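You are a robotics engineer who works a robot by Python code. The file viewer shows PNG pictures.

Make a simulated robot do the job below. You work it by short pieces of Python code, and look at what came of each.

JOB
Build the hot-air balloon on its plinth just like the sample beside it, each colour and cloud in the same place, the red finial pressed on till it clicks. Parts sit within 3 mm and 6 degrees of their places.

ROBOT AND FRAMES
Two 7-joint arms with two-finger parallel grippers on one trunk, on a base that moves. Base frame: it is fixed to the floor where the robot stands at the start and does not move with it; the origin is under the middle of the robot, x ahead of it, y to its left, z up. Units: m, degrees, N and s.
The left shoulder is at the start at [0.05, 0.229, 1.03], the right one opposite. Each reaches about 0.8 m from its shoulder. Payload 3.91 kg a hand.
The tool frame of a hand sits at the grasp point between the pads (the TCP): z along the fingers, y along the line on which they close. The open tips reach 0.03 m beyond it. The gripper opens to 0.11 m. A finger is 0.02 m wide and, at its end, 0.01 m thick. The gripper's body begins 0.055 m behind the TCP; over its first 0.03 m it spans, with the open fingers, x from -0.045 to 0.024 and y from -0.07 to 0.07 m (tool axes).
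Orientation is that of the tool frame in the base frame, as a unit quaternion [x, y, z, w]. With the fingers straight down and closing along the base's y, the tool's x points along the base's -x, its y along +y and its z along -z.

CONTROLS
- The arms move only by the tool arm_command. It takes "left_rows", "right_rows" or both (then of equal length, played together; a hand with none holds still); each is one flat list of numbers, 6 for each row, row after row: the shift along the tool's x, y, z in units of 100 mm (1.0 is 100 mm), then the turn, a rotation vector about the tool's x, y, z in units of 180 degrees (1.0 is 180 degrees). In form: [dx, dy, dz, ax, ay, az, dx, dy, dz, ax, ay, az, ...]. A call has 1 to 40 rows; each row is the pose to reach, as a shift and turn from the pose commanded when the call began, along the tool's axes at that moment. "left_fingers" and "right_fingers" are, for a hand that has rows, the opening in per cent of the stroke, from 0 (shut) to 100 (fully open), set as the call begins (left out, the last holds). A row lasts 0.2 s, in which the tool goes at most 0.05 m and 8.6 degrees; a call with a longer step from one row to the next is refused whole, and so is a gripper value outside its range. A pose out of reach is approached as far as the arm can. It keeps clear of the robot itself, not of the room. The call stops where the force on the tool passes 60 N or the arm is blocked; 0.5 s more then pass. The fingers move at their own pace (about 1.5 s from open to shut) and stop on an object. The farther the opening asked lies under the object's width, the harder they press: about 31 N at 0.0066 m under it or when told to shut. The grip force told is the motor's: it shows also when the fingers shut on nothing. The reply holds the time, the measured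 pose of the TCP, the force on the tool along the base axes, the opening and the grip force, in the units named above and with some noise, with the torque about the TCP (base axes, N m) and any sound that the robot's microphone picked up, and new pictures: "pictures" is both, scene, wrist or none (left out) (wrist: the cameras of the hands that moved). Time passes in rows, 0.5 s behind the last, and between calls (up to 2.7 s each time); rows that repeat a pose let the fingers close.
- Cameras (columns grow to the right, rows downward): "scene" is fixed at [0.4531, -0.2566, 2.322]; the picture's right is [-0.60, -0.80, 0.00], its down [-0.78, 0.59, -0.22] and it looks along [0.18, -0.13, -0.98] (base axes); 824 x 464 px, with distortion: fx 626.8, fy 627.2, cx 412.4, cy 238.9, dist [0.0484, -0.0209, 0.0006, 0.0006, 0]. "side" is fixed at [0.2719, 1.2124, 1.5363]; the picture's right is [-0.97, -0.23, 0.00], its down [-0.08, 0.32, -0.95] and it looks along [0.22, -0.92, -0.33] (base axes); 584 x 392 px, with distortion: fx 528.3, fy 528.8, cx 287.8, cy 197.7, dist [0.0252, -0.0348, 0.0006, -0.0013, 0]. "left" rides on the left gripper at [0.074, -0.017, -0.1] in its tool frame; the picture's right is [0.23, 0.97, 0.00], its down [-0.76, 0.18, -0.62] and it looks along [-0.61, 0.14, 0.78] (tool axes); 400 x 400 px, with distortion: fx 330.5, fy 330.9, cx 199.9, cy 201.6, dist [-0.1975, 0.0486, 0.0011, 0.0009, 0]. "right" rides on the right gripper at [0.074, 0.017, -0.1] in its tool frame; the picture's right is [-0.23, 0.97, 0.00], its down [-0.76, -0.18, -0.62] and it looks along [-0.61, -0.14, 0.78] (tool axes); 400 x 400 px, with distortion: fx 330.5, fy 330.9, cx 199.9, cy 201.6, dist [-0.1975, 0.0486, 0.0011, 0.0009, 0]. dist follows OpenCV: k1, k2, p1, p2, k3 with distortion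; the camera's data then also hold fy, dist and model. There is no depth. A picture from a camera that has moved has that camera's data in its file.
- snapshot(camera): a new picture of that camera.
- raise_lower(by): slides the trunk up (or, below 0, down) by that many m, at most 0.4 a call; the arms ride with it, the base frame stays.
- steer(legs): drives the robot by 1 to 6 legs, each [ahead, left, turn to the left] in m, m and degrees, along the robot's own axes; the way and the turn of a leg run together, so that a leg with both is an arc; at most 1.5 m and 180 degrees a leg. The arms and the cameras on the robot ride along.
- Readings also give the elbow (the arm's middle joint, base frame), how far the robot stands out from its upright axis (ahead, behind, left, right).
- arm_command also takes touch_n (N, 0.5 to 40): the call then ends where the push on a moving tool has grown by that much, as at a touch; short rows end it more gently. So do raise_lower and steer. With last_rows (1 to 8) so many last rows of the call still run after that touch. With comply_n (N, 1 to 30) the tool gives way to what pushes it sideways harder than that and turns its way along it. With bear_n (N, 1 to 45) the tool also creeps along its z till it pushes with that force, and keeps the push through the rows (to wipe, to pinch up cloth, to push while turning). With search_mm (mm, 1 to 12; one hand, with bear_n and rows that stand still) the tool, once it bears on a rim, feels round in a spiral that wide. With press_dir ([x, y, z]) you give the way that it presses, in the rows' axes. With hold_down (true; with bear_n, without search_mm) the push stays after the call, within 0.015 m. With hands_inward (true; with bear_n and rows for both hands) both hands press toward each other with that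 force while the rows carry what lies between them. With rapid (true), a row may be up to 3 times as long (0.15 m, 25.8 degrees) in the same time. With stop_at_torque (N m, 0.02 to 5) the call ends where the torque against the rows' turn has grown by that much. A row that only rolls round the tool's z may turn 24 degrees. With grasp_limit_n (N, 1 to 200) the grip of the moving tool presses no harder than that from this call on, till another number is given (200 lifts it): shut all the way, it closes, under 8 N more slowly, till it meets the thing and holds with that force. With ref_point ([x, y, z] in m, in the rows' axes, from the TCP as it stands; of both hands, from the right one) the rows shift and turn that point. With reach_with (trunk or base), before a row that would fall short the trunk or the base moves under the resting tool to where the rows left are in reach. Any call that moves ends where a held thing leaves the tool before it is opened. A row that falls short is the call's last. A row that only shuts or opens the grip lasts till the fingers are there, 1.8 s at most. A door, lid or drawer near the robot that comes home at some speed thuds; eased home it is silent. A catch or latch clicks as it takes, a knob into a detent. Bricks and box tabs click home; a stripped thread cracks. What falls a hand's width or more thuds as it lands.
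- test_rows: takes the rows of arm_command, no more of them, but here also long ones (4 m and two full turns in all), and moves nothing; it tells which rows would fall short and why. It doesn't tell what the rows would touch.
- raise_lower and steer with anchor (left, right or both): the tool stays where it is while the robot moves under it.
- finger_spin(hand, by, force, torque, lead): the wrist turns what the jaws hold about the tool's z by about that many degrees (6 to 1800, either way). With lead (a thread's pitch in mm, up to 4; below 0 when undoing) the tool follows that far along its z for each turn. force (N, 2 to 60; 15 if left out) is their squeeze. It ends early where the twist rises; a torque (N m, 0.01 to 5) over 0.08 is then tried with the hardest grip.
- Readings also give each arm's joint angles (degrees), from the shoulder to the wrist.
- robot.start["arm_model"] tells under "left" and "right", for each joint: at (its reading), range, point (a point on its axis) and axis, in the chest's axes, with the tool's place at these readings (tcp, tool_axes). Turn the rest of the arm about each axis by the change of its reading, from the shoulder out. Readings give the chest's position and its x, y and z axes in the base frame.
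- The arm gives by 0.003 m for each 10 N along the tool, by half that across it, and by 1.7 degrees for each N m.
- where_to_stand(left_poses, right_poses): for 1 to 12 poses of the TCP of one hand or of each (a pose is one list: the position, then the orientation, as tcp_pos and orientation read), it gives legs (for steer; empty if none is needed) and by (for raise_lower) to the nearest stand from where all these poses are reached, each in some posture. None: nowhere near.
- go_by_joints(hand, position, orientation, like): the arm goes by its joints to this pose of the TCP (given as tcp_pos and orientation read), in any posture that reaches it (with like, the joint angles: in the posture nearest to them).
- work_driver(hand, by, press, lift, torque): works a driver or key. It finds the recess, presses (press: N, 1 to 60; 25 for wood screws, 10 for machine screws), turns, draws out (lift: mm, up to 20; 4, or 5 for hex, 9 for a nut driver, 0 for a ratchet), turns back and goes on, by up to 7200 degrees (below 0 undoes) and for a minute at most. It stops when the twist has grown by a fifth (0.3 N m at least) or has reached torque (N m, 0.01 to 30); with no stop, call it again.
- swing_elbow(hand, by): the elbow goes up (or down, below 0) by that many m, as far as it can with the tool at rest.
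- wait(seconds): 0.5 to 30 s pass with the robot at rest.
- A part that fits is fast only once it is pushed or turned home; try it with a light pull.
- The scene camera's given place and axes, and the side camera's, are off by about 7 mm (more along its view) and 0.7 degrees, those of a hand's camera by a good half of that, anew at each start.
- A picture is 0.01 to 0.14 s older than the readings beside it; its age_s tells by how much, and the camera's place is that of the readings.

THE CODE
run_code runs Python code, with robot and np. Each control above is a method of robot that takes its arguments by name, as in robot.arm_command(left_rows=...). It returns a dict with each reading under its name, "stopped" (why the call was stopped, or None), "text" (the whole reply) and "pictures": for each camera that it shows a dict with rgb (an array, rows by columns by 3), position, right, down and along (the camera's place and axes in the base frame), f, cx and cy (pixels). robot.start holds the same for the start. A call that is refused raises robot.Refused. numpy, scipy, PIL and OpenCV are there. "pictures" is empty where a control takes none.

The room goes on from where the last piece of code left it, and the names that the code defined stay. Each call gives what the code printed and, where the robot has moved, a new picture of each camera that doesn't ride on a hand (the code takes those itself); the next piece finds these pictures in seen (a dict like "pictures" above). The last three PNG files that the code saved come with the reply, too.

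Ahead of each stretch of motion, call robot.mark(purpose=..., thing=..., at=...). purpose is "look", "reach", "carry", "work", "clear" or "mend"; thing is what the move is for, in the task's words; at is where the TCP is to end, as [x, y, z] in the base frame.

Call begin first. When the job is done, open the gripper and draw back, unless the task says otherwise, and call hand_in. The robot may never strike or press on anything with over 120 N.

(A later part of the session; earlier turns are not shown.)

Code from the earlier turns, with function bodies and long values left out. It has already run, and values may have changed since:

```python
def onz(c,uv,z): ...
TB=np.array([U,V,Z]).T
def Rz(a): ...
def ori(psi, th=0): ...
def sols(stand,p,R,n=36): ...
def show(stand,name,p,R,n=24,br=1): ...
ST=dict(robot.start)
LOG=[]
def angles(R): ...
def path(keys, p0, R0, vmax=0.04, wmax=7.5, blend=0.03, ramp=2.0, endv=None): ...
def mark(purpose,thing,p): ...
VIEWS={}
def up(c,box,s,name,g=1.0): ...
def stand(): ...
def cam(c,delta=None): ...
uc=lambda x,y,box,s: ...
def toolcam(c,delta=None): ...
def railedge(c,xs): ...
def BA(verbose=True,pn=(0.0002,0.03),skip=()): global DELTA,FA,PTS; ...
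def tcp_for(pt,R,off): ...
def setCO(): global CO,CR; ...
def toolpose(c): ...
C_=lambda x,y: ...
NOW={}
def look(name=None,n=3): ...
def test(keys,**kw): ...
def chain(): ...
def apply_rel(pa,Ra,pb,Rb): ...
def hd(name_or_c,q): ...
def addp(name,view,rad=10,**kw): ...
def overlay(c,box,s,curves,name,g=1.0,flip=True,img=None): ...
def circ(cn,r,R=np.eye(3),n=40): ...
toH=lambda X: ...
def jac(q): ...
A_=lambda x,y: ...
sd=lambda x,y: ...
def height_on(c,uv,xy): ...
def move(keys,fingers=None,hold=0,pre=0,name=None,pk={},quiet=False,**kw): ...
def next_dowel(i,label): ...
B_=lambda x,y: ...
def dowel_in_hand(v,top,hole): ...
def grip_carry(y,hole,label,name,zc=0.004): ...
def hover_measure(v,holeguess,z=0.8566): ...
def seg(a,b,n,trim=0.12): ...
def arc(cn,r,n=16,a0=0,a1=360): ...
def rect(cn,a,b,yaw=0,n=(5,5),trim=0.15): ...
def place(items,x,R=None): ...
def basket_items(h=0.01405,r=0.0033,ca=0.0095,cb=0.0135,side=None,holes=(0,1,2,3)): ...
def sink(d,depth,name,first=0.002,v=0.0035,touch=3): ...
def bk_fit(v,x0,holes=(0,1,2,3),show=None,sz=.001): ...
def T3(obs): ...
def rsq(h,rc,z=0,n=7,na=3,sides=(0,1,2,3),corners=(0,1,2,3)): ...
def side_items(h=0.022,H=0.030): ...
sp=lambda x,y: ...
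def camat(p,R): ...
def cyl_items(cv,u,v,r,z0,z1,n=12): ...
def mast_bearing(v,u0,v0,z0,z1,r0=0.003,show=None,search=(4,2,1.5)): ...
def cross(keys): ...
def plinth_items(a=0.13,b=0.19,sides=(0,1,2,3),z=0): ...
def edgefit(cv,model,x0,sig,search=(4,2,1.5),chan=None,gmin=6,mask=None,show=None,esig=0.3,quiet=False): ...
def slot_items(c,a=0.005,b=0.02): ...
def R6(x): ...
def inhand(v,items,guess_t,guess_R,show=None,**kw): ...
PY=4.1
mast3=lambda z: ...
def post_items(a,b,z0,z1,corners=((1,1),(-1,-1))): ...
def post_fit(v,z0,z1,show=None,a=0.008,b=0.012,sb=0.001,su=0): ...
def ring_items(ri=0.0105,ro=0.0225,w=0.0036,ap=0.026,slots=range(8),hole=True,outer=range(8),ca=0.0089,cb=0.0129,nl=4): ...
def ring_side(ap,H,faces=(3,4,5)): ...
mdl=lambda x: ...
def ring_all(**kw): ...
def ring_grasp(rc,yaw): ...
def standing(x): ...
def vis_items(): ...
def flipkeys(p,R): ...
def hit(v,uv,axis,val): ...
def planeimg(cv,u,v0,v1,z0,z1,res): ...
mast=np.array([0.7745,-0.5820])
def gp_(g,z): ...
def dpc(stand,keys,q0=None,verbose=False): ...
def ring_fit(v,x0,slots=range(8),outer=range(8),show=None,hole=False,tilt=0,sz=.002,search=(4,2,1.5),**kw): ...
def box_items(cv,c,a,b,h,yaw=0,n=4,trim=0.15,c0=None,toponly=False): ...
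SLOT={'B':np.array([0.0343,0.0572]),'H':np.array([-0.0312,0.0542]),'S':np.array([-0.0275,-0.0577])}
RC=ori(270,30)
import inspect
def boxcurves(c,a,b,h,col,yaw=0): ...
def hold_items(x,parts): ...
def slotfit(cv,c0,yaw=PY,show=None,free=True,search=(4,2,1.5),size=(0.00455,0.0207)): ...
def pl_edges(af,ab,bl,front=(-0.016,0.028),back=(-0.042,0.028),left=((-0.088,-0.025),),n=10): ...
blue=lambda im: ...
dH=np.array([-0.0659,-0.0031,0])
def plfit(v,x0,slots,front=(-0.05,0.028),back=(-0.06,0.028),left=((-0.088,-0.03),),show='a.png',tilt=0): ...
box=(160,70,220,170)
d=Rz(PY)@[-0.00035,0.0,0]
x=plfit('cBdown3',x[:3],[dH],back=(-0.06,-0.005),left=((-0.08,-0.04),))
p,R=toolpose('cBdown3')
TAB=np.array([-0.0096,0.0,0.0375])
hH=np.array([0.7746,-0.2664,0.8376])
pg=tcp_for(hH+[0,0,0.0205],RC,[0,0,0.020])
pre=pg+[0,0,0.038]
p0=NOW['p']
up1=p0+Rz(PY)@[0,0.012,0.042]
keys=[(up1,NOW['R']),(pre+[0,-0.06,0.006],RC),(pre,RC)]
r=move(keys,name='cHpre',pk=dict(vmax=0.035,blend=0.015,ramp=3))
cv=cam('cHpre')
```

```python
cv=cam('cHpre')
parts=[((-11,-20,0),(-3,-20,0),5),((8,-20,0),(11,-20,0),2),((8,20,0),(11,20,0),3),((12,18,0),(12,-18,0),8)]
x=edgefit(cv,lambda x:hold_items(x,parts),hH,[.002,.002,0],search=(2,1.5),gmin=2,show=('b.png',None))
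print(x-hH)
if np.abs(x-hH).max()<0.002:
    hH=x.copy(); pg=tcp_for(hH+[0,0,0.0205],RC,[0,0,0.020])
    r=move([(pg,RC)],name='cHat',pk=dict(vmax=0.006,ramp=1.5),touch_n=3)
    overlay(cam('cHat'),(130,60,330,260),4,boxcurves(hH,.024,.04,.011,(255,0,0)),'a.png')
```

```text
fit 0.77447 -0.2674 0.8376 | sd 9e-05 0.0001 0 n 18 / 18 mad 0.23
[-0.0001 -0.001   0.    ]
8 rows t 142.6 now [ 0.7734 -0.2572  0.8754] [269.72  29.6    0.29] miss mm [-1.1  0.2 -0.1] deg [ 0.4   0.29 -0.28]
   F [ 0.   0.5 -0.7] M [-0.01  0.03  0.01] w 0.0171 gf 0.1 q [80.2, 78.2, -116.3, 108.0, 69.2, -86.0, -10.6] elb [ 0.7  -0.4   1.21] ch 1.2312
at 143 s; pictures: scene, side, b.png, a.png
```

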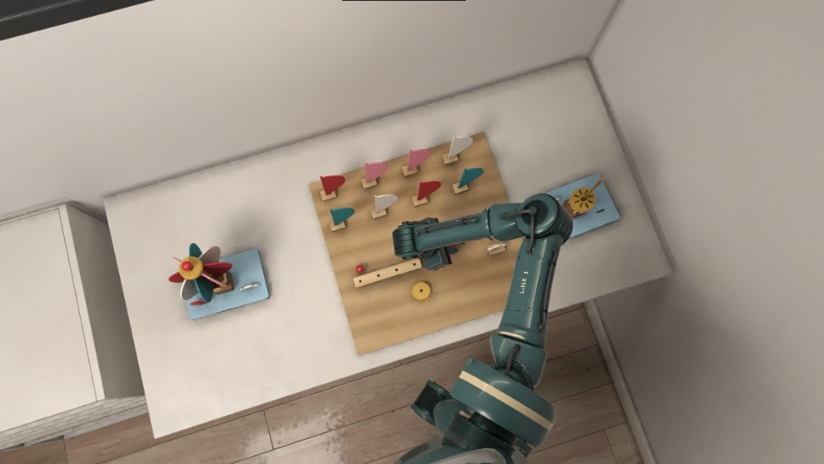

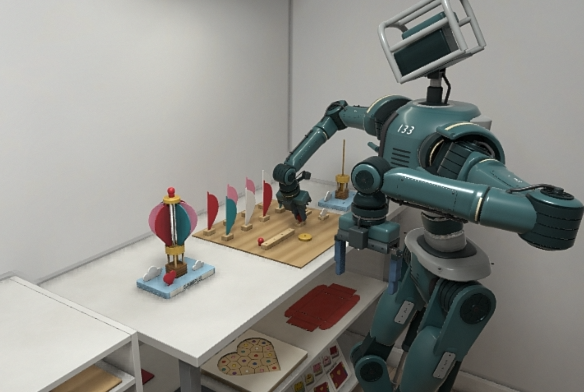

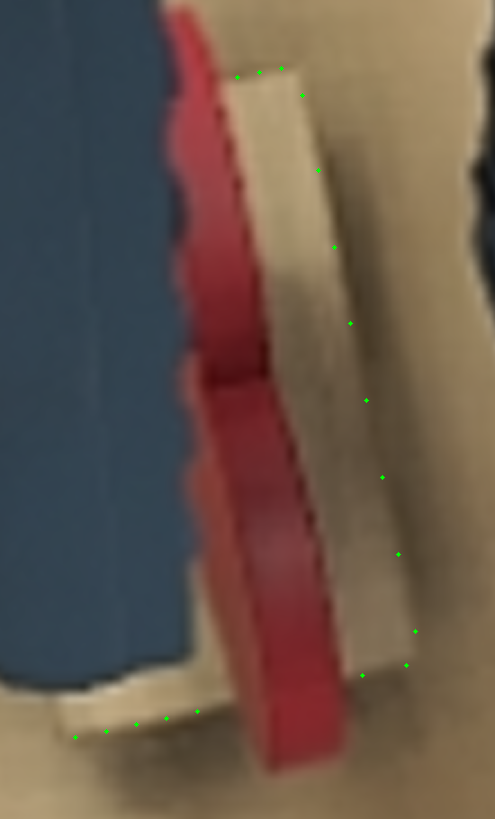

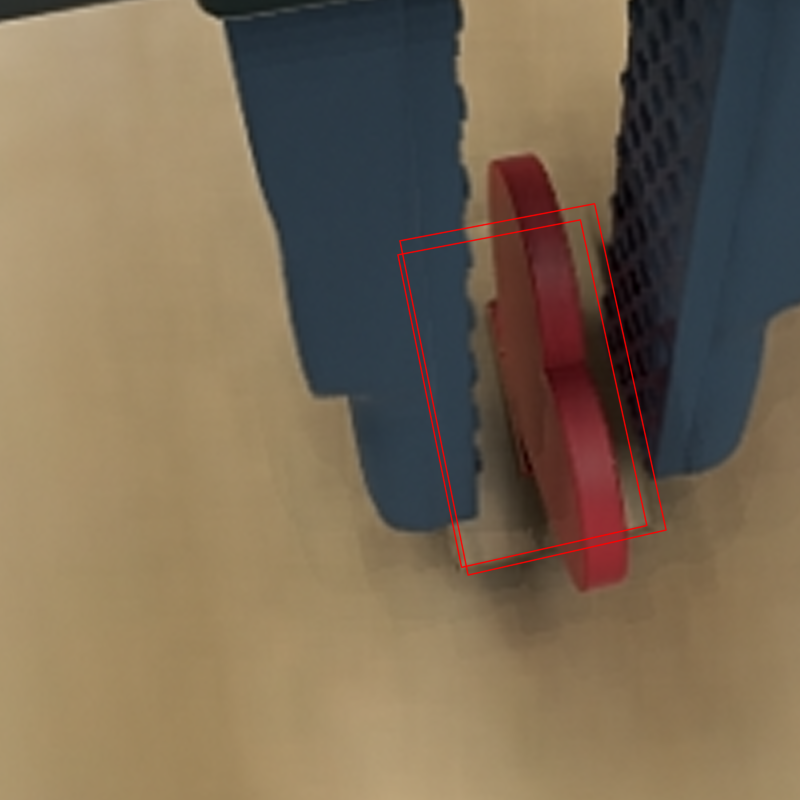

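```python
cv=cam('cHat'); p,R=toolpose('cHat')
parts=[((-11,-20,0),(-3,-20,0),5),((-12,-19,0),(-12,-15,0),3),((8,20,0),(11,20,0),3),((-5,20,0),(-3,20,0),2)]
x=edgefit(cv,lambda x:hold_items(x,parts),hH-[0.001,0,0],[.002,.002,0],search=(2,1.5),gmin=2,show=('b.png',None))
t=R.T@(x-p); print('tool',t*1000)
box=(170,110,230,200); up(cv,box,10,'a.png',0.6)
```

```text
fit 0.77377 -0.26658 0.8376 | sd 0.0001 9e-05 0 n 11 / 13 mad 0.28
tool [-10.498   -0.6     37.4699]
at 143 s; pictures: b.png, a.png
```

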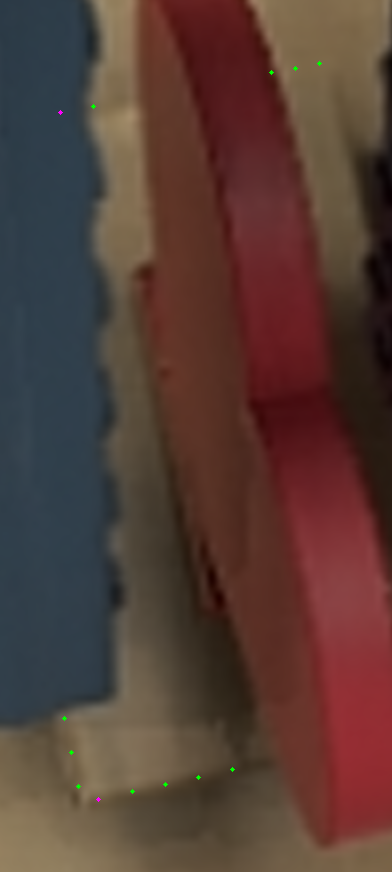

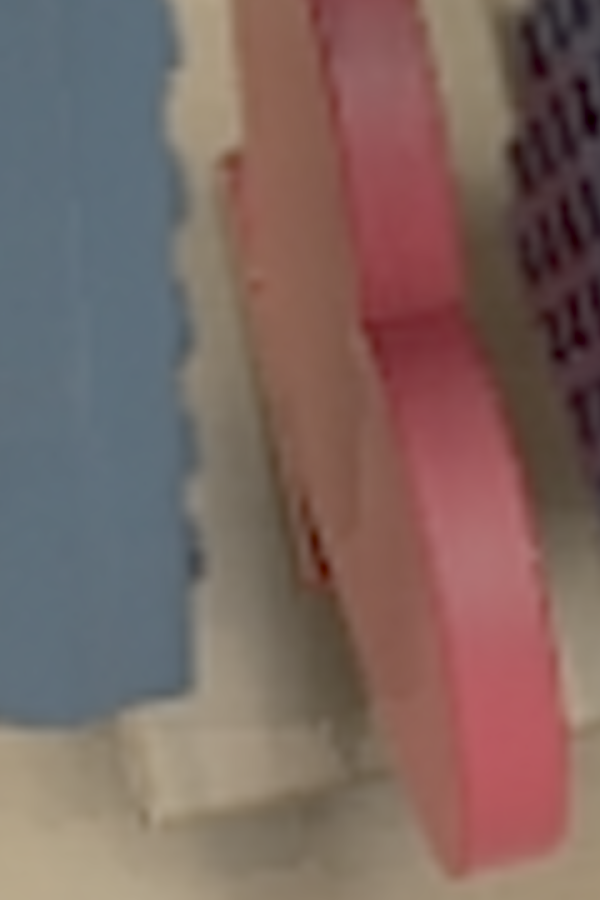

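```python
A=[onz(cv,uc(a,b,box,10),0.8376) for a,b in [(220,160),(309,588)]]
print(np.round((np.array(A)-x)*1000,1), R.T@(np.mean(A,0)-p)*1000)
r=move([],fingers=0,pre=1,name='cHgrip')
cv=cam('cHgrip'); p,R=toolpose('cHgrip')
parts=[((-11,-20,0),(-3,-20,0),5),((-12,-19,0),(-12,-12,0),4)]
x2=edgefit(cv,lambda x:hold_items(x,parts),x,[.002,.002,0],search=(2,1.5),gmin=2,show=('b.png',None)); print('tool',R.T@(x2-p)*1000)
up(cv,(130,60,330,260),4,'a.png')
```

```text
[[ -2.5   9.8   0. ]
 [ -2.6 -10.8   0. ]] [-10.022    1.9456  37.7552]
1 rows t 143.3 now [ 0.7734 -0.2572  0.8753] [269.73  29.6    0.29] miss mm [-0.  -0.  -0.1] deg [-0.  0.  0.]
   F [-0.2 -0.3 -0.2] M [ 0.02 -0.   -0.01] w 0.0033 gf 30.9 q [80.1, 78.2, -116.3, 108.0, 69.2, -86.0, -10.6] elb [ 0.7  -0.4   1.21] ch 1.2312
fit 0.7737 -0.2665 0.8376 | sd 9e-05 8e-05 0 n 9 / 9 mad 0.14
tool [-10.5248  -0.5308  37.3393]
at 143 s; pictures: scene, side, b.png, a.png
```

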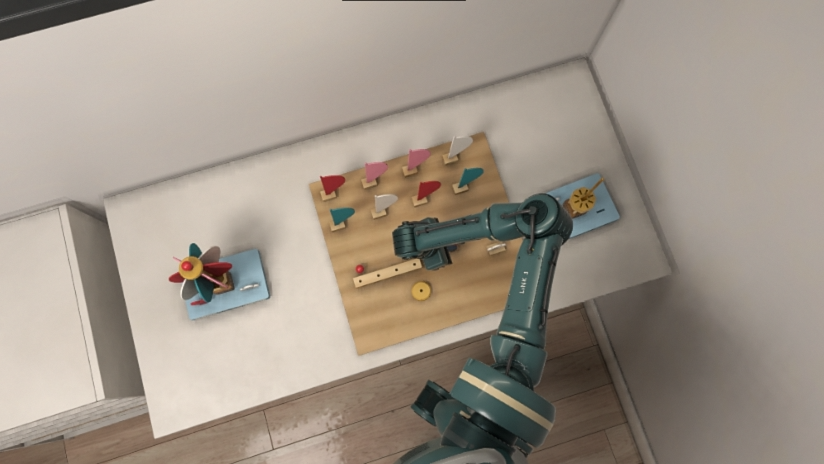

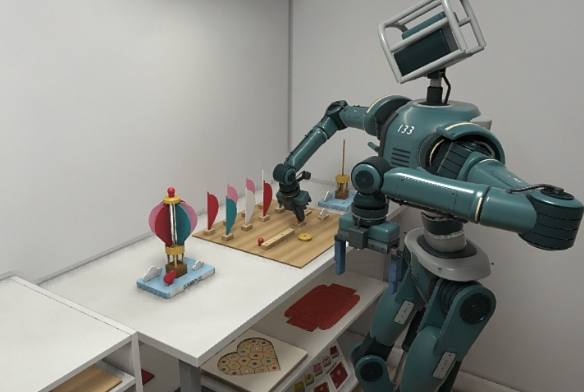

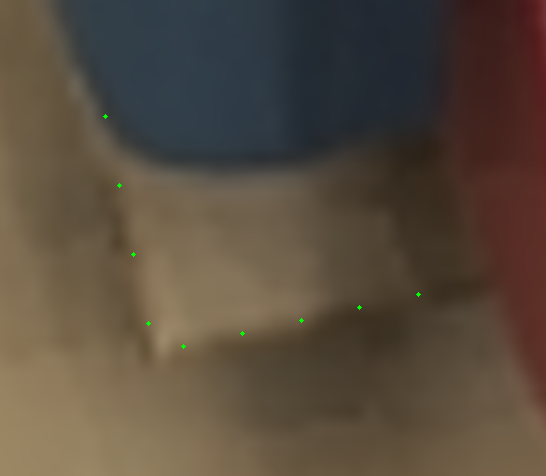

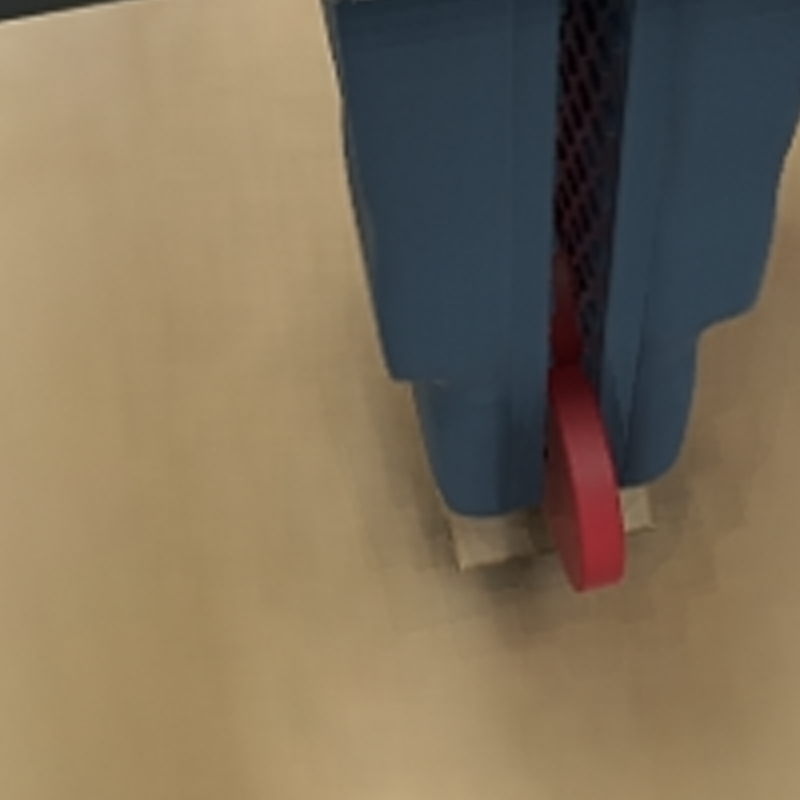

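```python
TAB=np.array([-0.0102,0.0,0.0376])
sB=np.array([0.8038,-0.5222,0.8405]); sH=sB+Rz(4.1)@dH
RP=ori(274.1,29.7)
hov=tcp_for(sH+[0,0,0.015],RP,TAB)
p0=NOW['p']
keys=[(p0+[0,0,0.048],NOW['R']),(np.r_[hov[:2],p0[2]+0.050],RP),(hov,RP)]
pk=dict(vmax=0.028,blend=0.016,ramp=3.5)
ps=path(keys,p0,NOW['R'],**pk); print(np.round([(q[0]-p0)*1000 for q in ps],1)[:5]); print(np.round([(q[0]-hov)*1000 for q in ps],1)[-5:])
test(keys,**pk)
mark('carry','heart',tcp_for(sH,RP,TAB))
r=move(keys,name='cHhov',pk=pk)
up(cam('cHhov'),(0,0,400,400),2.5,'b.png')
```

```text
[[  0.    0.    3.8]
 [ -0.    0.   15.1]
 [ -0.   -0.1  34.1]
 [ -2.5 -18.6  48.1]
 [ -6.1 -44.8  48.3]]
[[ 4.7 34.5 31.8]
 [ 1.1  8.4 30.6]
 [-0.  -0.  15.1]
 [ 0.   0.   3.8]
 [ 0.   0.   0. ]]
16 rows: every row is in reach
16 rows t 146.8 now [ 0.7378 -0.5199  0.8937] [274.4   29.88  -0.34] miss mm [0.2 0.4 0.5] deg [-0.16 -0.35  0.3 ]
   F [ 0.4 -0.4 -0.6] M [-0.01  0.01 -0.02] w 0.0031 gf 31.1 q [83.5, 122.0, -121.4, 109.1, 52.0, -71.0, -49.1] elb [ 0.51 -0.54  1.23] ch 1.2304
at 147 s; pictures: scene, side, b.png
```

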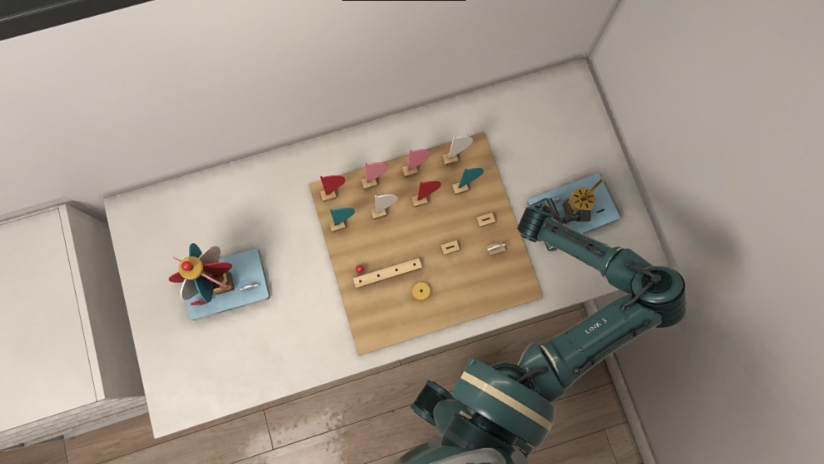

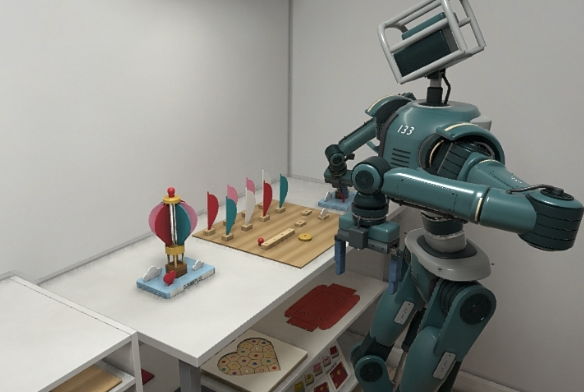

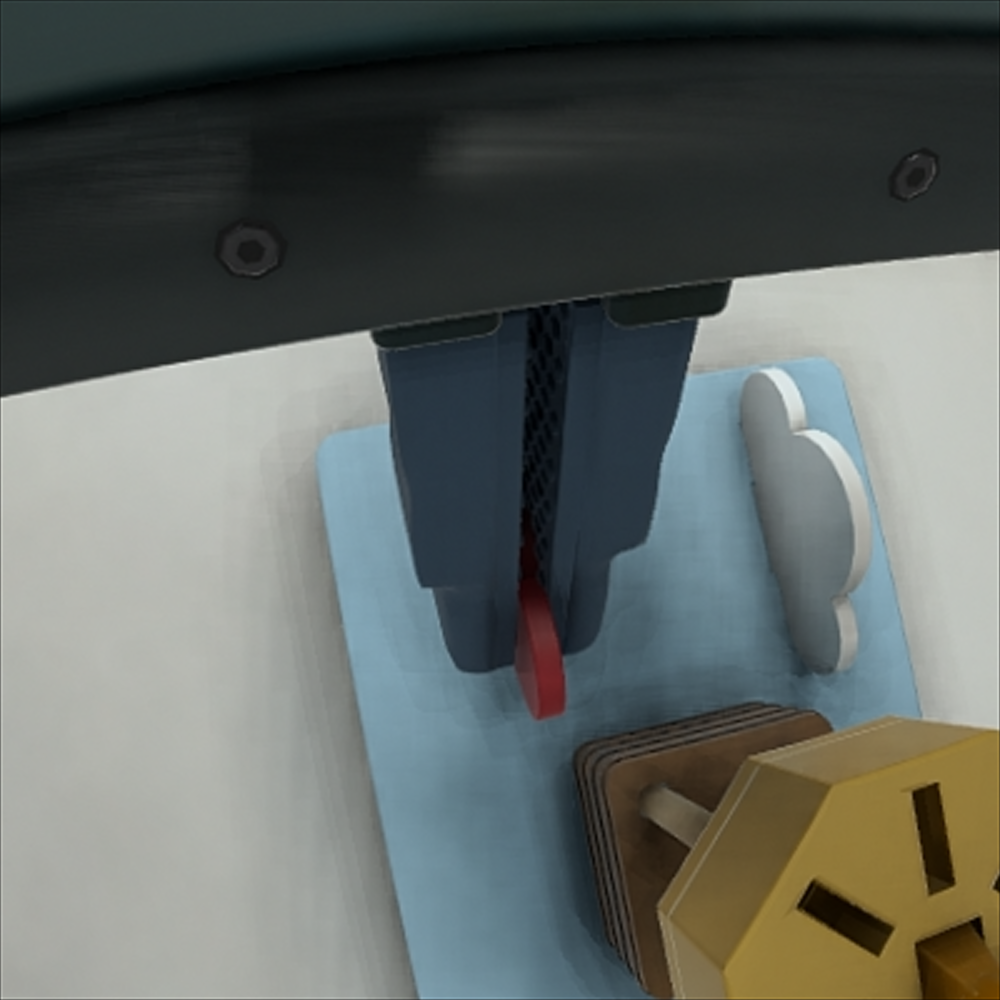

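```python
def Hfit(v,x0):
    x=plfit(v,x0,[],front=(-0.06,0.028),back=(-0.045,0.028),left=((-0.089,-0.083),(-0.026,-0.012),(0.008,0.02)))
    p,R=toolpose(v); e=Rz(-x[3])@(p+R@TAB-x[:3])-dH; print('tab - slot',e*1000,'yaw err',angles(R)[0]-270-x[3]); return x,e
x,e=Hfit('cHhov',sB)
```

```text
fit 0.8033 -0.52261 0.84042 4.0718 0 0 | sd 4e-05 5e-05 0.0001 0.04 0 0 n 57 / 70 mad 0.05
tab - slot [ 1.0481  0.5563 15.582 ] yaw err 0.3238711496911675
at 147 s; pictures: a.png
```

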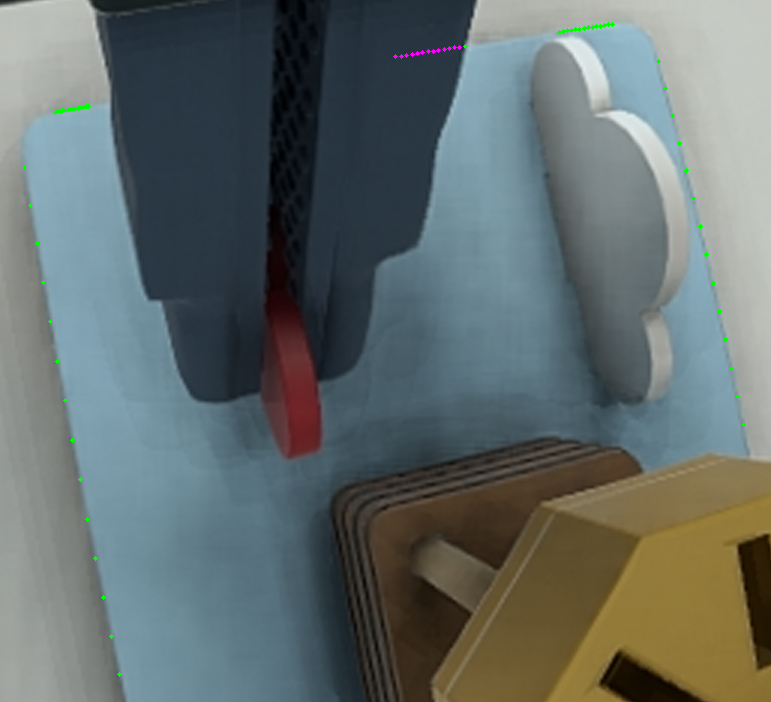

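```python
def nudge(dtab,name,Rn=None,v=0.0015,touch=3,pt=None):
    # shifts the point pt (tool axes) by dtab (table axes), turning the tool to Rn about it
    pt=TAB if pt is None else pt
    p,R=NOW['p'],NOW['R']; Rn=R if Rn is None else Rn
    return move([(p+R@pt+dtab-Rn@pt,Rn)],name=name,pk=dict(vmax=v,ramp=1.0),touch_n=touch)
r=nudge(Rz(PY)@np.array([-e[0],-e[1],-0.0033]),'cHmid')
x,e=Hfit('cHmid',x[:3])
```

```text
4 rows t 148.0 now [ 0.7366 -0.5204  0.8905] [274.4   29.86  -0.33] miss mm [-0.2  0.1  0.1] deg [0.02 0.01 0.01]
   F [-0.4 -0.4  0. ] M [0.03 0.01 0.  ] w 0.0031 gf 31.0 q [83.5, 121.8, -122.2, 108.7, 51.8, -70.2, -48.7] elb [ 0.52 -0.53  1.23] ch 1.2304
fit 0.80304 -0.52183 0.84103 4.1526 0 0 | sd 4e-05 5e-05 0.0001 0.04 0 0 n 58 / 70 mad 0.05
tab - slot [ 0.0003 -0.5183 11.7719] yaw err 0.2512815426362387
at 148 s; pictures: scene, side, a.png
```

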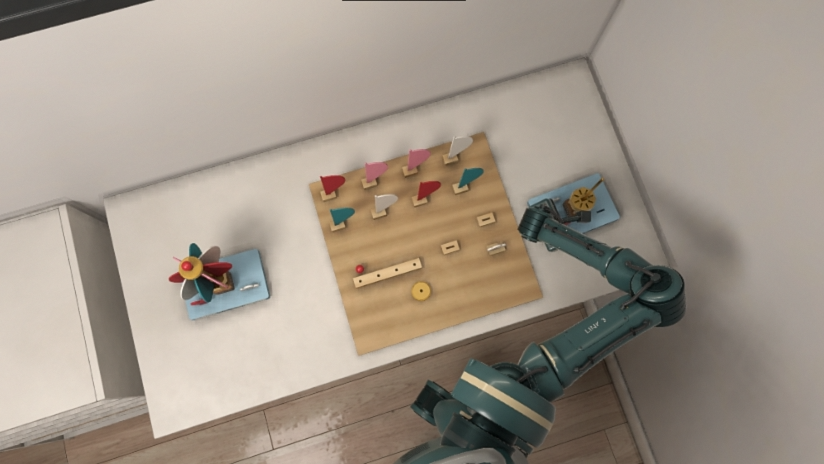

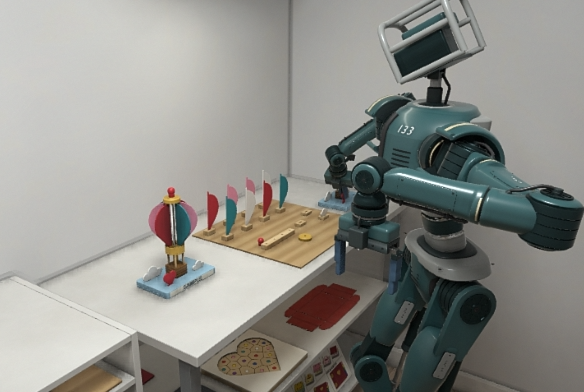

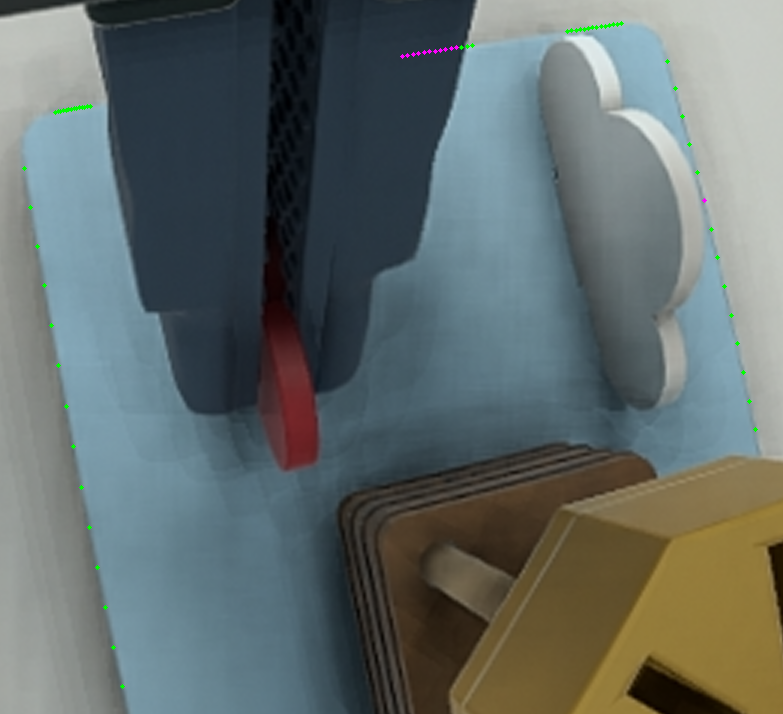

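```python
r=sink(Rz(PY)@[0,0.0005,0],0.0128,'cHdown',first=0.0003,v=0.002,touch=6)
x,e=Hfit('cHdown',x[:3])
```

```text
8 rows t 149.8 now [ 0.7383 -0.5199  0.8775] [274.39  29.89  -0.41] miss mm [ 1.7 -0.  -0.2] deg [-0.02 -0.08 -0.02]
   F [-0.1  0.1  0.1] M [-0.02  0.02  0.  ] w 0.0031 gf 31.2 q [83.8, 120.2, -124.8, 107.4, 51.1, -68.3, -47.0] elb [ 0.52 -0.53  1.23] ch 1.2305
fit 0.80519 -0.52152 0.84038 4.1412 0 0 | sd 4e-05 6e-05 0.0001 0.04 0 0 n 58 / 70 mad 0.09
tab - slot [-0.4001 -0.3285 -0.5591] yaw err 0.24548104418745087
at 150 s; pictures: scene, side, a.png
```

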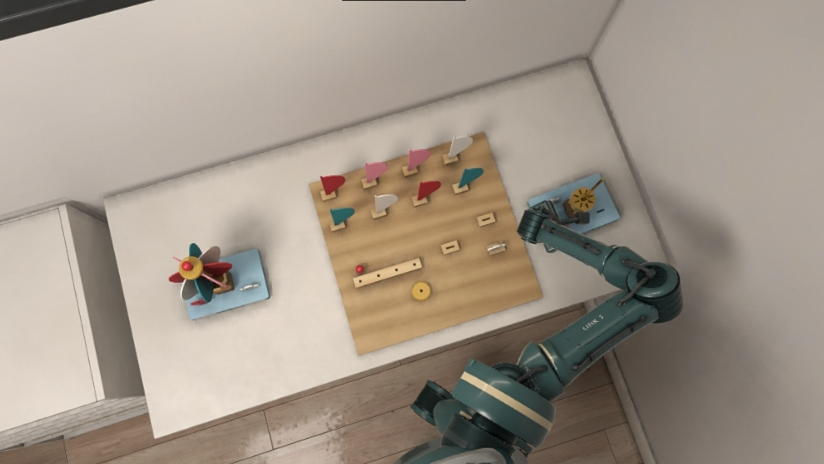

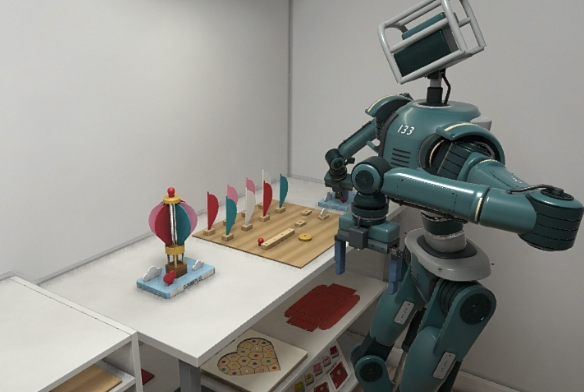

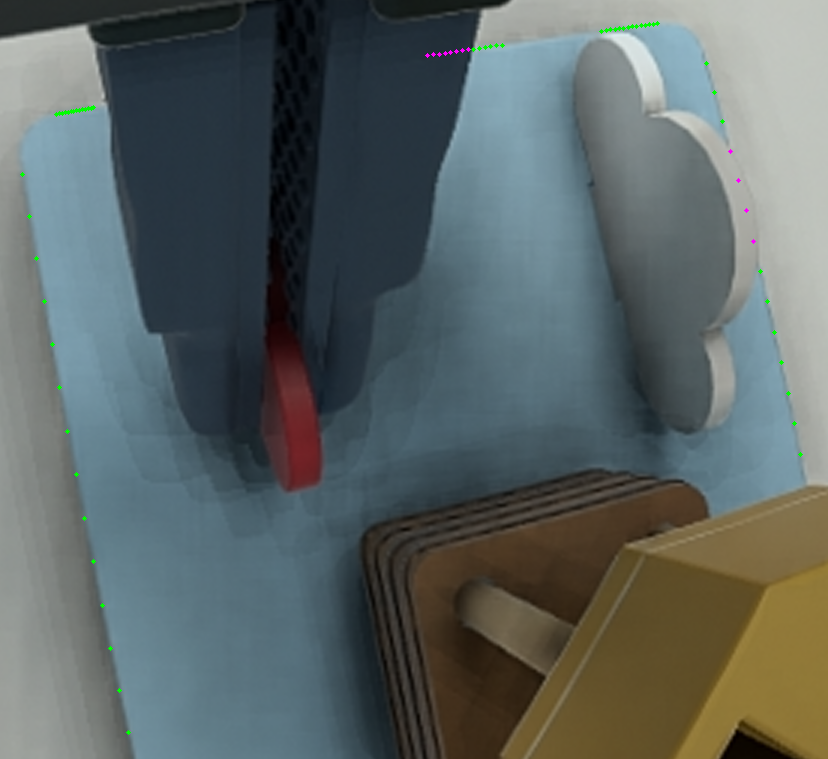

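```python
GP=np.array([[x,y,z] for x in(-.024,.024) for y in(-.06,0,.06) for z in(-.055,-.085)]+[[-.045,y,z] for y in(-.014,0,.014) for z in(-.055,-.095)]+[[x,y,z] for x,z in((.08,-.096),(.098,-.113)) for y in(.003,.031)]+[[.05*np.cos(a),.05*np.sin(a),z] for a in np.radians(np.arange(0,360,15)) for z in(-.14,-.19,-.22)])
def boxdist(P,lo,hi): return np.linalg.norm(np.maximum(0,np.maximum(lo-P,P-hi)),axis=-1)
def cyldist(P,r,z0,z1): return np.hypot(np.maximum(0,np.hypot(P[:,0],P[:,1])-r),np.maximum(0,np.maximum(z0-P[:,2],P[:,2]-z1)))
def bodydist(p,R,W,w=0.004):
    P=(np.atleast_2d(W)-p)@R; Pa=P.copy(); Pa[:,1]=np.abs(Pa[:,1])
    d=dict(rail=boxdist(P,np.array([-.024,-.06,-.14]),np.array([.024,.06,-.055])),block=boxdist(P,np.array([-.045,-.014,-.14]),np.array([0,.014,-.055])),
           cam=boxdist(P,np.array([.0,0.0,-.135]),np.array([.098,.034,-.09])),wrist=cyldist(P,.05,-.26,-.14),
           fing=np.minimum(boxdist(Pa,np.array([-.0095,w/2,-.055]),np.array([.0095,w/2+.010,.030])),boxdist(Pa,np.array([-.0095,w/2,-.055]),np.array([.0095,w/2+.015,.008]))))
    return {k:v.min() for k,v in d.items()}
MAST=np.array([[*mast[:2],z] for z in np.arange(0.93,1.082,0.003)])
RINGP=np.array([[mast[0]+r*np.cos(a),mast[1]+r*np.sin(a),z] for a in np.radians(np.arange(0,360,10)) for r,z in((.028,.9323),(.015,.9323),(.028,.91))])
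def clear(ps,sets,w=0.004):
    out={}
    for nm,W in sets.items():
        ds=[bodydist(p,R,W,w) for p,R in ps]; k=min(((d[k],k,i) for i,d in enumerate(ds) for k in d)); out[nm]=(round(k[0]*1000,1),k[1],k[2])
    out['wall v']=round(min((p+GP@R.T)[:,1].min() for p,R in ps),4); print(out)
hS=np.array([0.7396,-0.3714,0.8376]); RS=ori(270,-2); RPS=ori(274.1,-2)
pg=hS+[0,-0.003,0.0405]; TS=RS.T@(hS-pg); pre=pg+[0,0,0.022]
sS=np.r_[mast[:2],0.8405]+Rz(PY)@[*SLOT['S'],0]; plS=tcp_for(sS,RPS,TS); print(TS,plS)
clear([(plS,RPS)],dict(mast=MAST,ring=RINGP),0.017)
p0=NOW['p']; up1=p0+Rz(PY)@[0,0.012,0.044]
keys=[(up1,NOW['R']),(np.r_[0.738,-0.45,0.921],ori(272,18)),(pre+[0,0,0.012],RS),(pre,RS)]
pk=dict(vmax=0.03,blend=0.015,ramp=2.5)
ps=path(keys,p0,NOW['R'],**pk); clear(ps,dict(mast=MAST,ring=RINGP),0.017)
k2=[(pg,RS),(pg+[0,0,0.035],RS),(np.r_[0.685,-0.47,0.92],RS),(np.r_[0.685,-0.645,0.915],RPS),(plS+[0,0,0.02],RPS),(plS,RPS)]
test(keys+k2,vmax=0.03)
clear(path(k2[1:],pg,RS,vmax=0.01,blend=0.015),dict(mast=MAST,ring=RINGP))
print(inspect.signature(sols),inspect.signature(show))
```

```text
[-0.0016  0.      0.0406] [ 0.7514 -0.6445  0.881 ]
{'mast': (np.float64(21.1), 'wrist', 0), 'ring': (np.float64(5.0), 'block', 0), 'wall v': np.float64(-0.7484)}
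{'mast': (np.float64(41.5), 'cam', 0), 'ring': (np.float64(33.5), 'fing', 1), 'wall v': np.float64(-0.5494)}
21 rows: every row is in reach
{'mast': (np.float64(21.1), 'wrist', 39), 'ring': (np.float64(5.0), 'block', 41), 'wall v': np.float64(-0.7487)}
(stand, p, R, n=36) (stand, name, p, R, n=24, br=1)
at 150 s; pictures: scene, side
```

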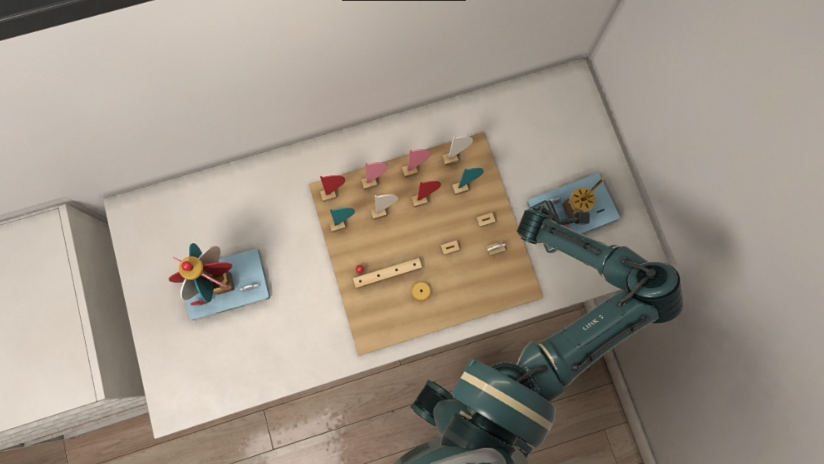

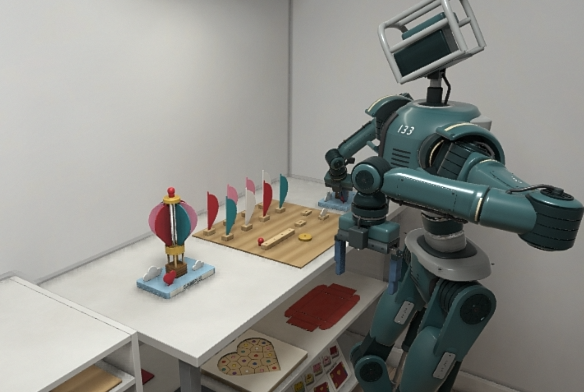

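```python
for nm,(p,R) in dict(now=(NOW['p'],NOW['R']),front=(np.r_[0.685,-0.645,0.915],RPS),place=(plS,RPS)).items():
    show(stand(),nm,p,R,br=-1)
print(ST['right_joint angles'])
```

```text
now (np.float64(0.25070419732933946), np.float64(-0.09887595987625923), 42.9, np.float64(1.2305))
    [ -33.   24.   57.  107.   11. -100.  -97.] [ 0.43 -0.43  0.99]
    [ -22.   18.   63.  107.   -0. -101. -109.] [ 0.44 -0.38  0.96]
    [ -11.   13.   69.  107.  -11. -100. -121.] [ 0.47 -0.33  0.94]
    [   1.    9.   76.  107.  -22.  -96. -133.] [ 0.5  -0.28  0.93]
    [  12.    7.   83.  107.  -31.  -91. -144.] [ 0.53 -0.23  0.93]
    [  24.    6.   91.  107.  -39.  -84. -154.] [ 0.57 -0.19  0.95]
    [  36.    7.   99.  107.  -46.  -76. -163.] [ 0.61 -0.15  0.98]
    [  48.   10.  106.  107.  -52.  -66. -172.] [ 0.65 -0.14  1.02]
    [ 71.  19. 119. 107. -60. -46. 172.] [ 0.72 -0.14  1.13]
    [ 82.  25. 124. 107. -62. -35. 163.] [ 0.74 -0.16  1.18]
    [ 93.  32. 128. 107. -60. -24. 151.] [ 0.75 -0.19  1.23]
    [104.  40. 130. 107. -48. -14. 129.] [ 0.75 -0.23  1.27]
    [116.  48. 131. 107.   2.  -9.  69.] [ 0.74 -0.28  1.31]
    [131.  55. 128. 107.  50. -15.  12.] [ 0.72 -0.34  1.33]
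    [150.  62. 121. 107.  61. -25.  -9.] [ 0.69 -0.39  1.34]
    [-55.  38.  50. 107.  31. -91. -74.] [ 0.44 -0.51  1.09]
    [-44.  30.  53. 107.  21. -97. -85.] [ 0.43 -0.47  1.04]
    [-64. 132. -49. 107.   2.  -9.  69.] [ 0.74 -0.28  1.31]
    [-49. 125. -52. 107.  50. -15.  12.] [ 0.72 -0.34  1.33]
    [-30. 118. -59. 107.  61. -25.  -9.] [ 0.69 -0.39  1.34]
    [ -4. 113. -73. 107.  62. -36. -21.] [ 0.65 -0.44  1.33]
    [ 27. 111. -93. 107.  60. -46. -30.] [ 0.61 -0.48  1.31]
    [  58.  114. -112.  107.   57.  -57.  -38.] [ 0.57 -0.51  1.28]
    [  81.  120. -124.  107.   52.  -67.  -46.] [ 0.53 -0.53  1.24]
    [  98.  127. -129.  107.   46.  -76.  -54.] [ 0.49 -0.54  1.19]
    [ 112.  135. -131.  107.   39.  -84.  -64.] [ 0.46 -0.53  1.14]
    [ 125.  142. -130.  107.   31.  -91.  -74.] [ 0.44 -0.51  1.09]
front (np.float64(0.25070419732933946), np.float64(-0.09887595987625923), 42.9, np.float64(1.2305))
    [ -62.   34.   79.   78.   69.  -91. -117.] [ 0.42 -0.52  1.11]
    [ -51.   33.   84.   78.   57.  -99. -121.] [ 0.43 -0.5   1.07]
    [ -40.   33.   90.   78.   44. -107. -127.] [ 0.45 -0.48  1.04]
    [ -29.   33.   96.   78.   29. -112. -136.] [ 0.48 -0.45  1.01]
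    [ 39.  53. 122.  78. -60. -97. 171.] [ 0.69 -0.35  1.09]
    [ 53.  58. 122.  78. -72. -88. 167.] [ 0.71 -0.35  1.13]
    [ 69.  63. 120.  78. -83. -79. 165.] [ 0.72 -0.36  1.18]
    [ 88.  67. 115.  78. -95. -69. 165.] [ 0.72 -0.38  1.22]
    [ 112.   70.  104.   78. -108.  -60.  167.] [ 0.71 -0.39  1.26]
    [ 118.  146. -101.   78.   69.  -91. -117.] [ 0.42 -0.52  1.11]
    [ 151.  147.  -84.   78.   29. -112. -136.] [ 0.48 -0.45  1.01]
    [  12.  113. -115.   78. -160.  -39. -167.] [ 0.62 -0.47  1.33]
    [  46.  123. -122.   78.  153.  -40. -137.] [ 0.54 -0.51  1.33]
    [  60.  127. -122.   78.  134.  -46. -126.] [ 0.5  -0.53  1.31]
    [  73.  132. -120.   78.  117.  -54. -119.] [ 0.47 -0.54  1.28]
    [  84.  137. -116.   78.  104.  -63. -115.] [ 0.44 -0.54  1.24]
    [  96.  140. -112.   78.   92.  -72. -113.] [ 0.42 -0.54  1.2 ]
    [ 107.  143. -107.   78.   80.  -82. -114.] [ 0.41 -0.53  1.16]
place (np.float64(0.25070419732933946), np.float64(-0.09887595987625923), 42.9, np.float64(1.2305))
    [ -56.   46.   69.   62.   69.  -85. -118.] [ 0.49 -0.52  1.11]
    [ -45.   44.   75.   62.   56.  -92. -121.] [ 0.49 -0.5   1.08]
    [ -35.   42.   81.   62.   43.  -98. -126.] [ 0.51 -0.48  1.05]
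    [ -25.   42.   87.   62.   29. -102. -133.] [ 0.53 -0.46  1.03]
    [ -15.   42.   93.   62.   15. -105. -140.] [ 0.55 -0.43  1.02]
    [  -5.   42.   99.   62.   -0. -106. -148.] [ 0.58 -0.41  1.02]
    [   5.   44.  105.   62.  -15. -105. -156.] [ 0.61 -0.39  1.02]
    [  15.   46.  111.   62.  -30. -102. -164.] [ 0.64 -0.37  1.04]
    [  26.   49.  116.   62.  -44.  -97. -170.] [ 0.67 -0.36  1.06]
    [ 143.   78.  101.   62. -141.  -48. -168.] [ 0.68 -0.44  1.27]
    [ -66.   49.   64.   62.   81.  -77. -116.] [ 0.49 -0.53  1.15]
    [ 124.  134. -111.   62.   69.  -85. -118.] [ 0.49 -0.52  1.11]
    [ 135.  136. -105.   62.   56.  -92. -121.] [ 0.49 -0.5   1.08]
    [ 145.  138.  -99.   62.   43.  -98. -126.] [ 0.51 -0.48  1.05]
    [ 155.  138.  -93.   62.   29. -102. -133.] [ 0.53 -0.46  1.03]
    [ 165.  138.  -87.   62.   15. -105. -140.] [ 0.55 -0.43  1.02]
    [ -37.  102.  -79.   62. -141.  -48. -168.] [ 0.68 -0.44  1.27]
    [  -2.  103. -101.   62. -160.  -45. -159.] [ 0.65 -0.46  1.28]
    [  50.  109. -126.   62.  159.  -45. -137.] [ 0.59 -0.5   1.28]
    [  67.  114. -128.   62.  139.  -49. -127.] [ 0.56 -0.52  1.26]
    [  80.  118. -127.   62.  123.  -55. -121.] [ 0.54 -0.53  1.24]
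    [  92.  123. -125.   62.  108.  -62. -117.] [ 0.51 -0.53  1.21]
    [ 104.  127. -121.   62.   94.  -69. -115.] [ 0.5  -0.53  1.18]
    [ 114.  131. -116.   62.   81.  -77. -116.] [ 0.49 -0.53  1.15]
[83.8, 120.2, -124.8, 107.4, 51.1, -68.3, -47.0]
at 150 s; pictures: none, as the robot has not moved
```

```python
mark('clear','heart',up1)
r=move([],fingers=15,pre=1,name='cHopen')
p0=NOW['p']; up1=p0+Rz(PY)@[0,0.012,0.044]
keys=[(up1,NOW['R']),(np.r_[0.738,-0.45,0.921],ori(272,18)),(pre+[0,0,0.012],RS),(pre,RS)]
mark('reach','small cloud',pg)
r=move(keys,name='cSpre',pk=pk)
overlay(cam('cSpre'),(110,90,310,290),4,boxcurves(hS,.024,.04,.011,(255,0,0)),'a.png')
up(cam('cHopen'),(30,40,330,300),3,'b.png')
```

```text
1 rows t 150.3 now [ 0.7372 -0.5191  0.8751] [274.32  29.71   0.08] miss mm [-1.1  0.8 -2.4] deg [ 0.13  0.5  -0.06]
   F [ 0.   0.  -0.6] M [-0.02  0.   -0.03] w 0.0172 gf 0.1 q [83.8, 119.9, -124.9, 106.9, 51.7, -68.3, -47.4] elb [ 0.53 -0.53  1.23] ch 1.2304
9 rows t 152.5 now [ 0.7386 -0.3746  0.902 ] [270.23  -2.1   -0.28] miss mm [-1.  -0.2  1.9] deg [ 0.1  -0.28  0.23]
   F [0.4 0.  0.3] M [-0.01  0.01  0.04] w 0.0172 gf 0.1 q [93.7, 123.6, -119.0, 115.4, 77.9, -66.2, -53.2] elb [ 0.51 -0.54  1.21] ch 1.2304
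at 152 s; pictures: scene, side, a.png, b.png
```

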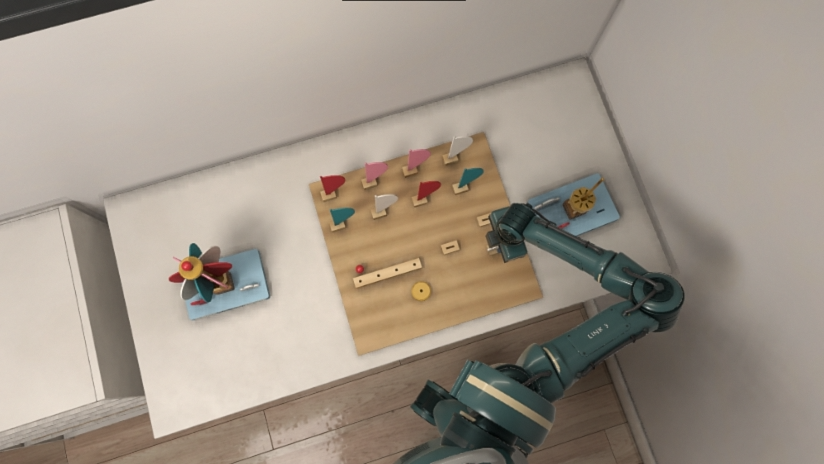

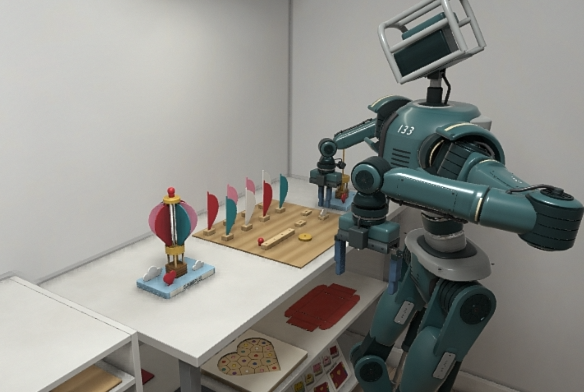

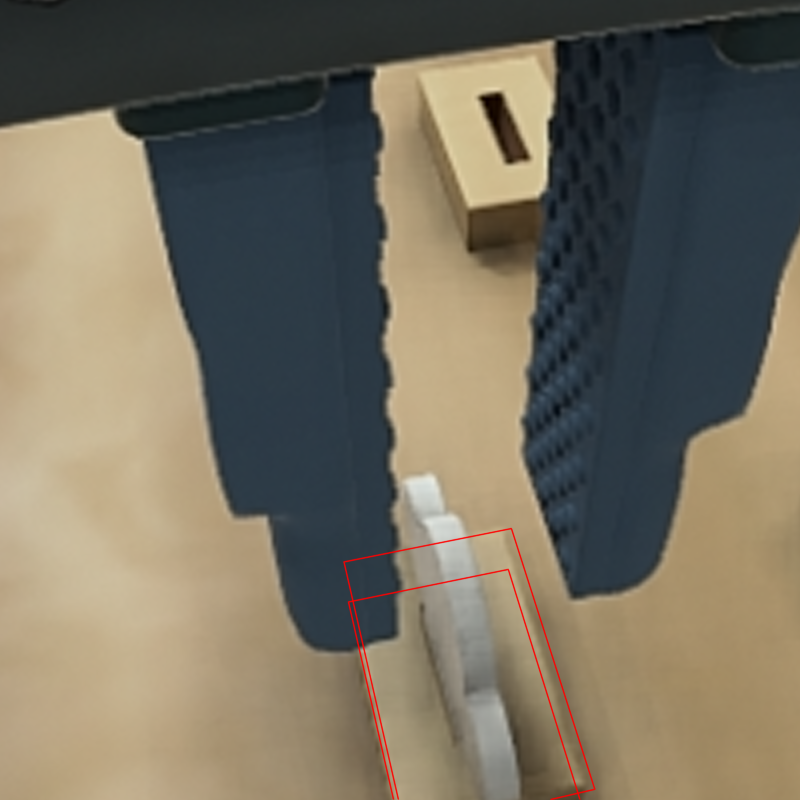

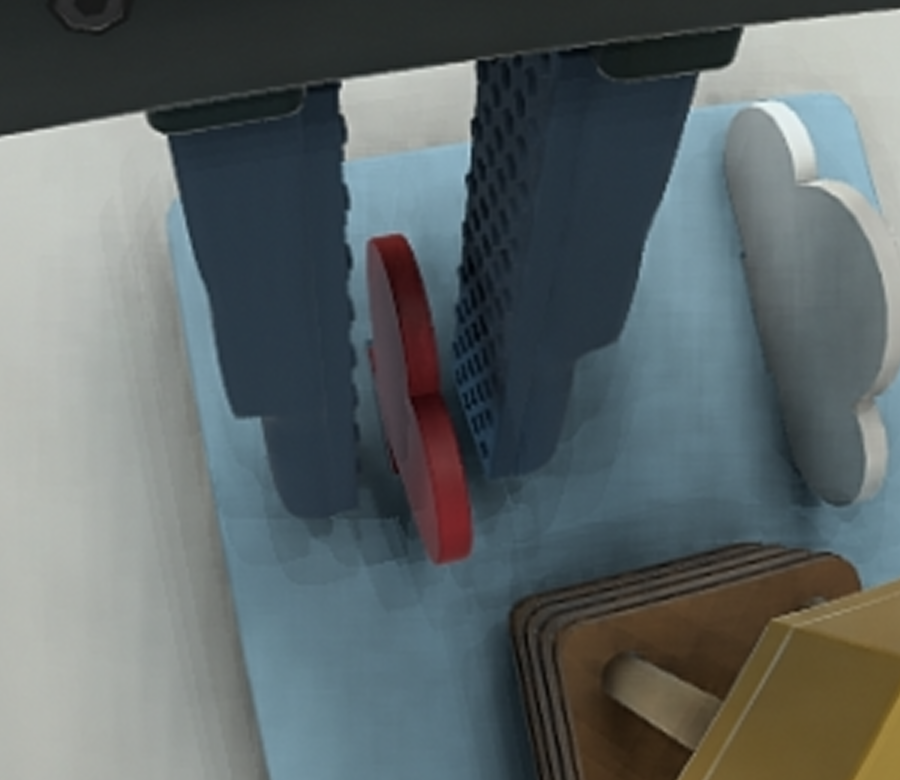

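```python
cv=cam('cSpre')
parts=[((-11,-20,0),(-4,-20,0),5),((6,-20,0),(11,-20,0),3),((6,20,0),(11,20,0),3),((12,18,0),(12,-18,0),8),((-12,0,0),(-12,-18,0),6)]
x=edgefit(cv,lambda x:hold_items(x,parts),hS,[.002,.002,0],search=(2.5,1.5),gmin=2,show=('b.png',None))
print(x-hS)
if np.abs(x-hS).max()<0.002:
    hS=x.copy(); pg=hS+[0,-0.003,0.0405]
    r=move([(pg,RS)],name='cSat',pk=dict(vmax=0.005,ramp=1.5),touch_n=3)
    overlay(cam('cSat'),(120,60,300,240),5,boxcurves(hS,.024,.04,.011,(255,0,0)),'a.png')
```

```text
fit 0.7383 -0.37034 0.8376 | sd 7e-05 8e-05 0 n 25 / 25 mad 0.3
[-0.0013  0.0011  0.    ]
7 rows t 154.4 now [ 0.7408 -0.3737  0.8775] [269.65  -2.17  -0.17] miss mm [ 2.5 -0.3 -0.6] deg [ 0.17 -0.17 -0.35]
   F [ 0.9 -0.2  0.2] M [-0.01 -0.01 -0.02] w 0.0172 gf 0.2 q [94.1, 121.1, -123.8, 113.2, 76.6, -61.9, -51.6] elb [ 0.52 -0.53  1.2 ] ch 1.2289
at 154 s; pictures: scene, side, b.png, a.png
```

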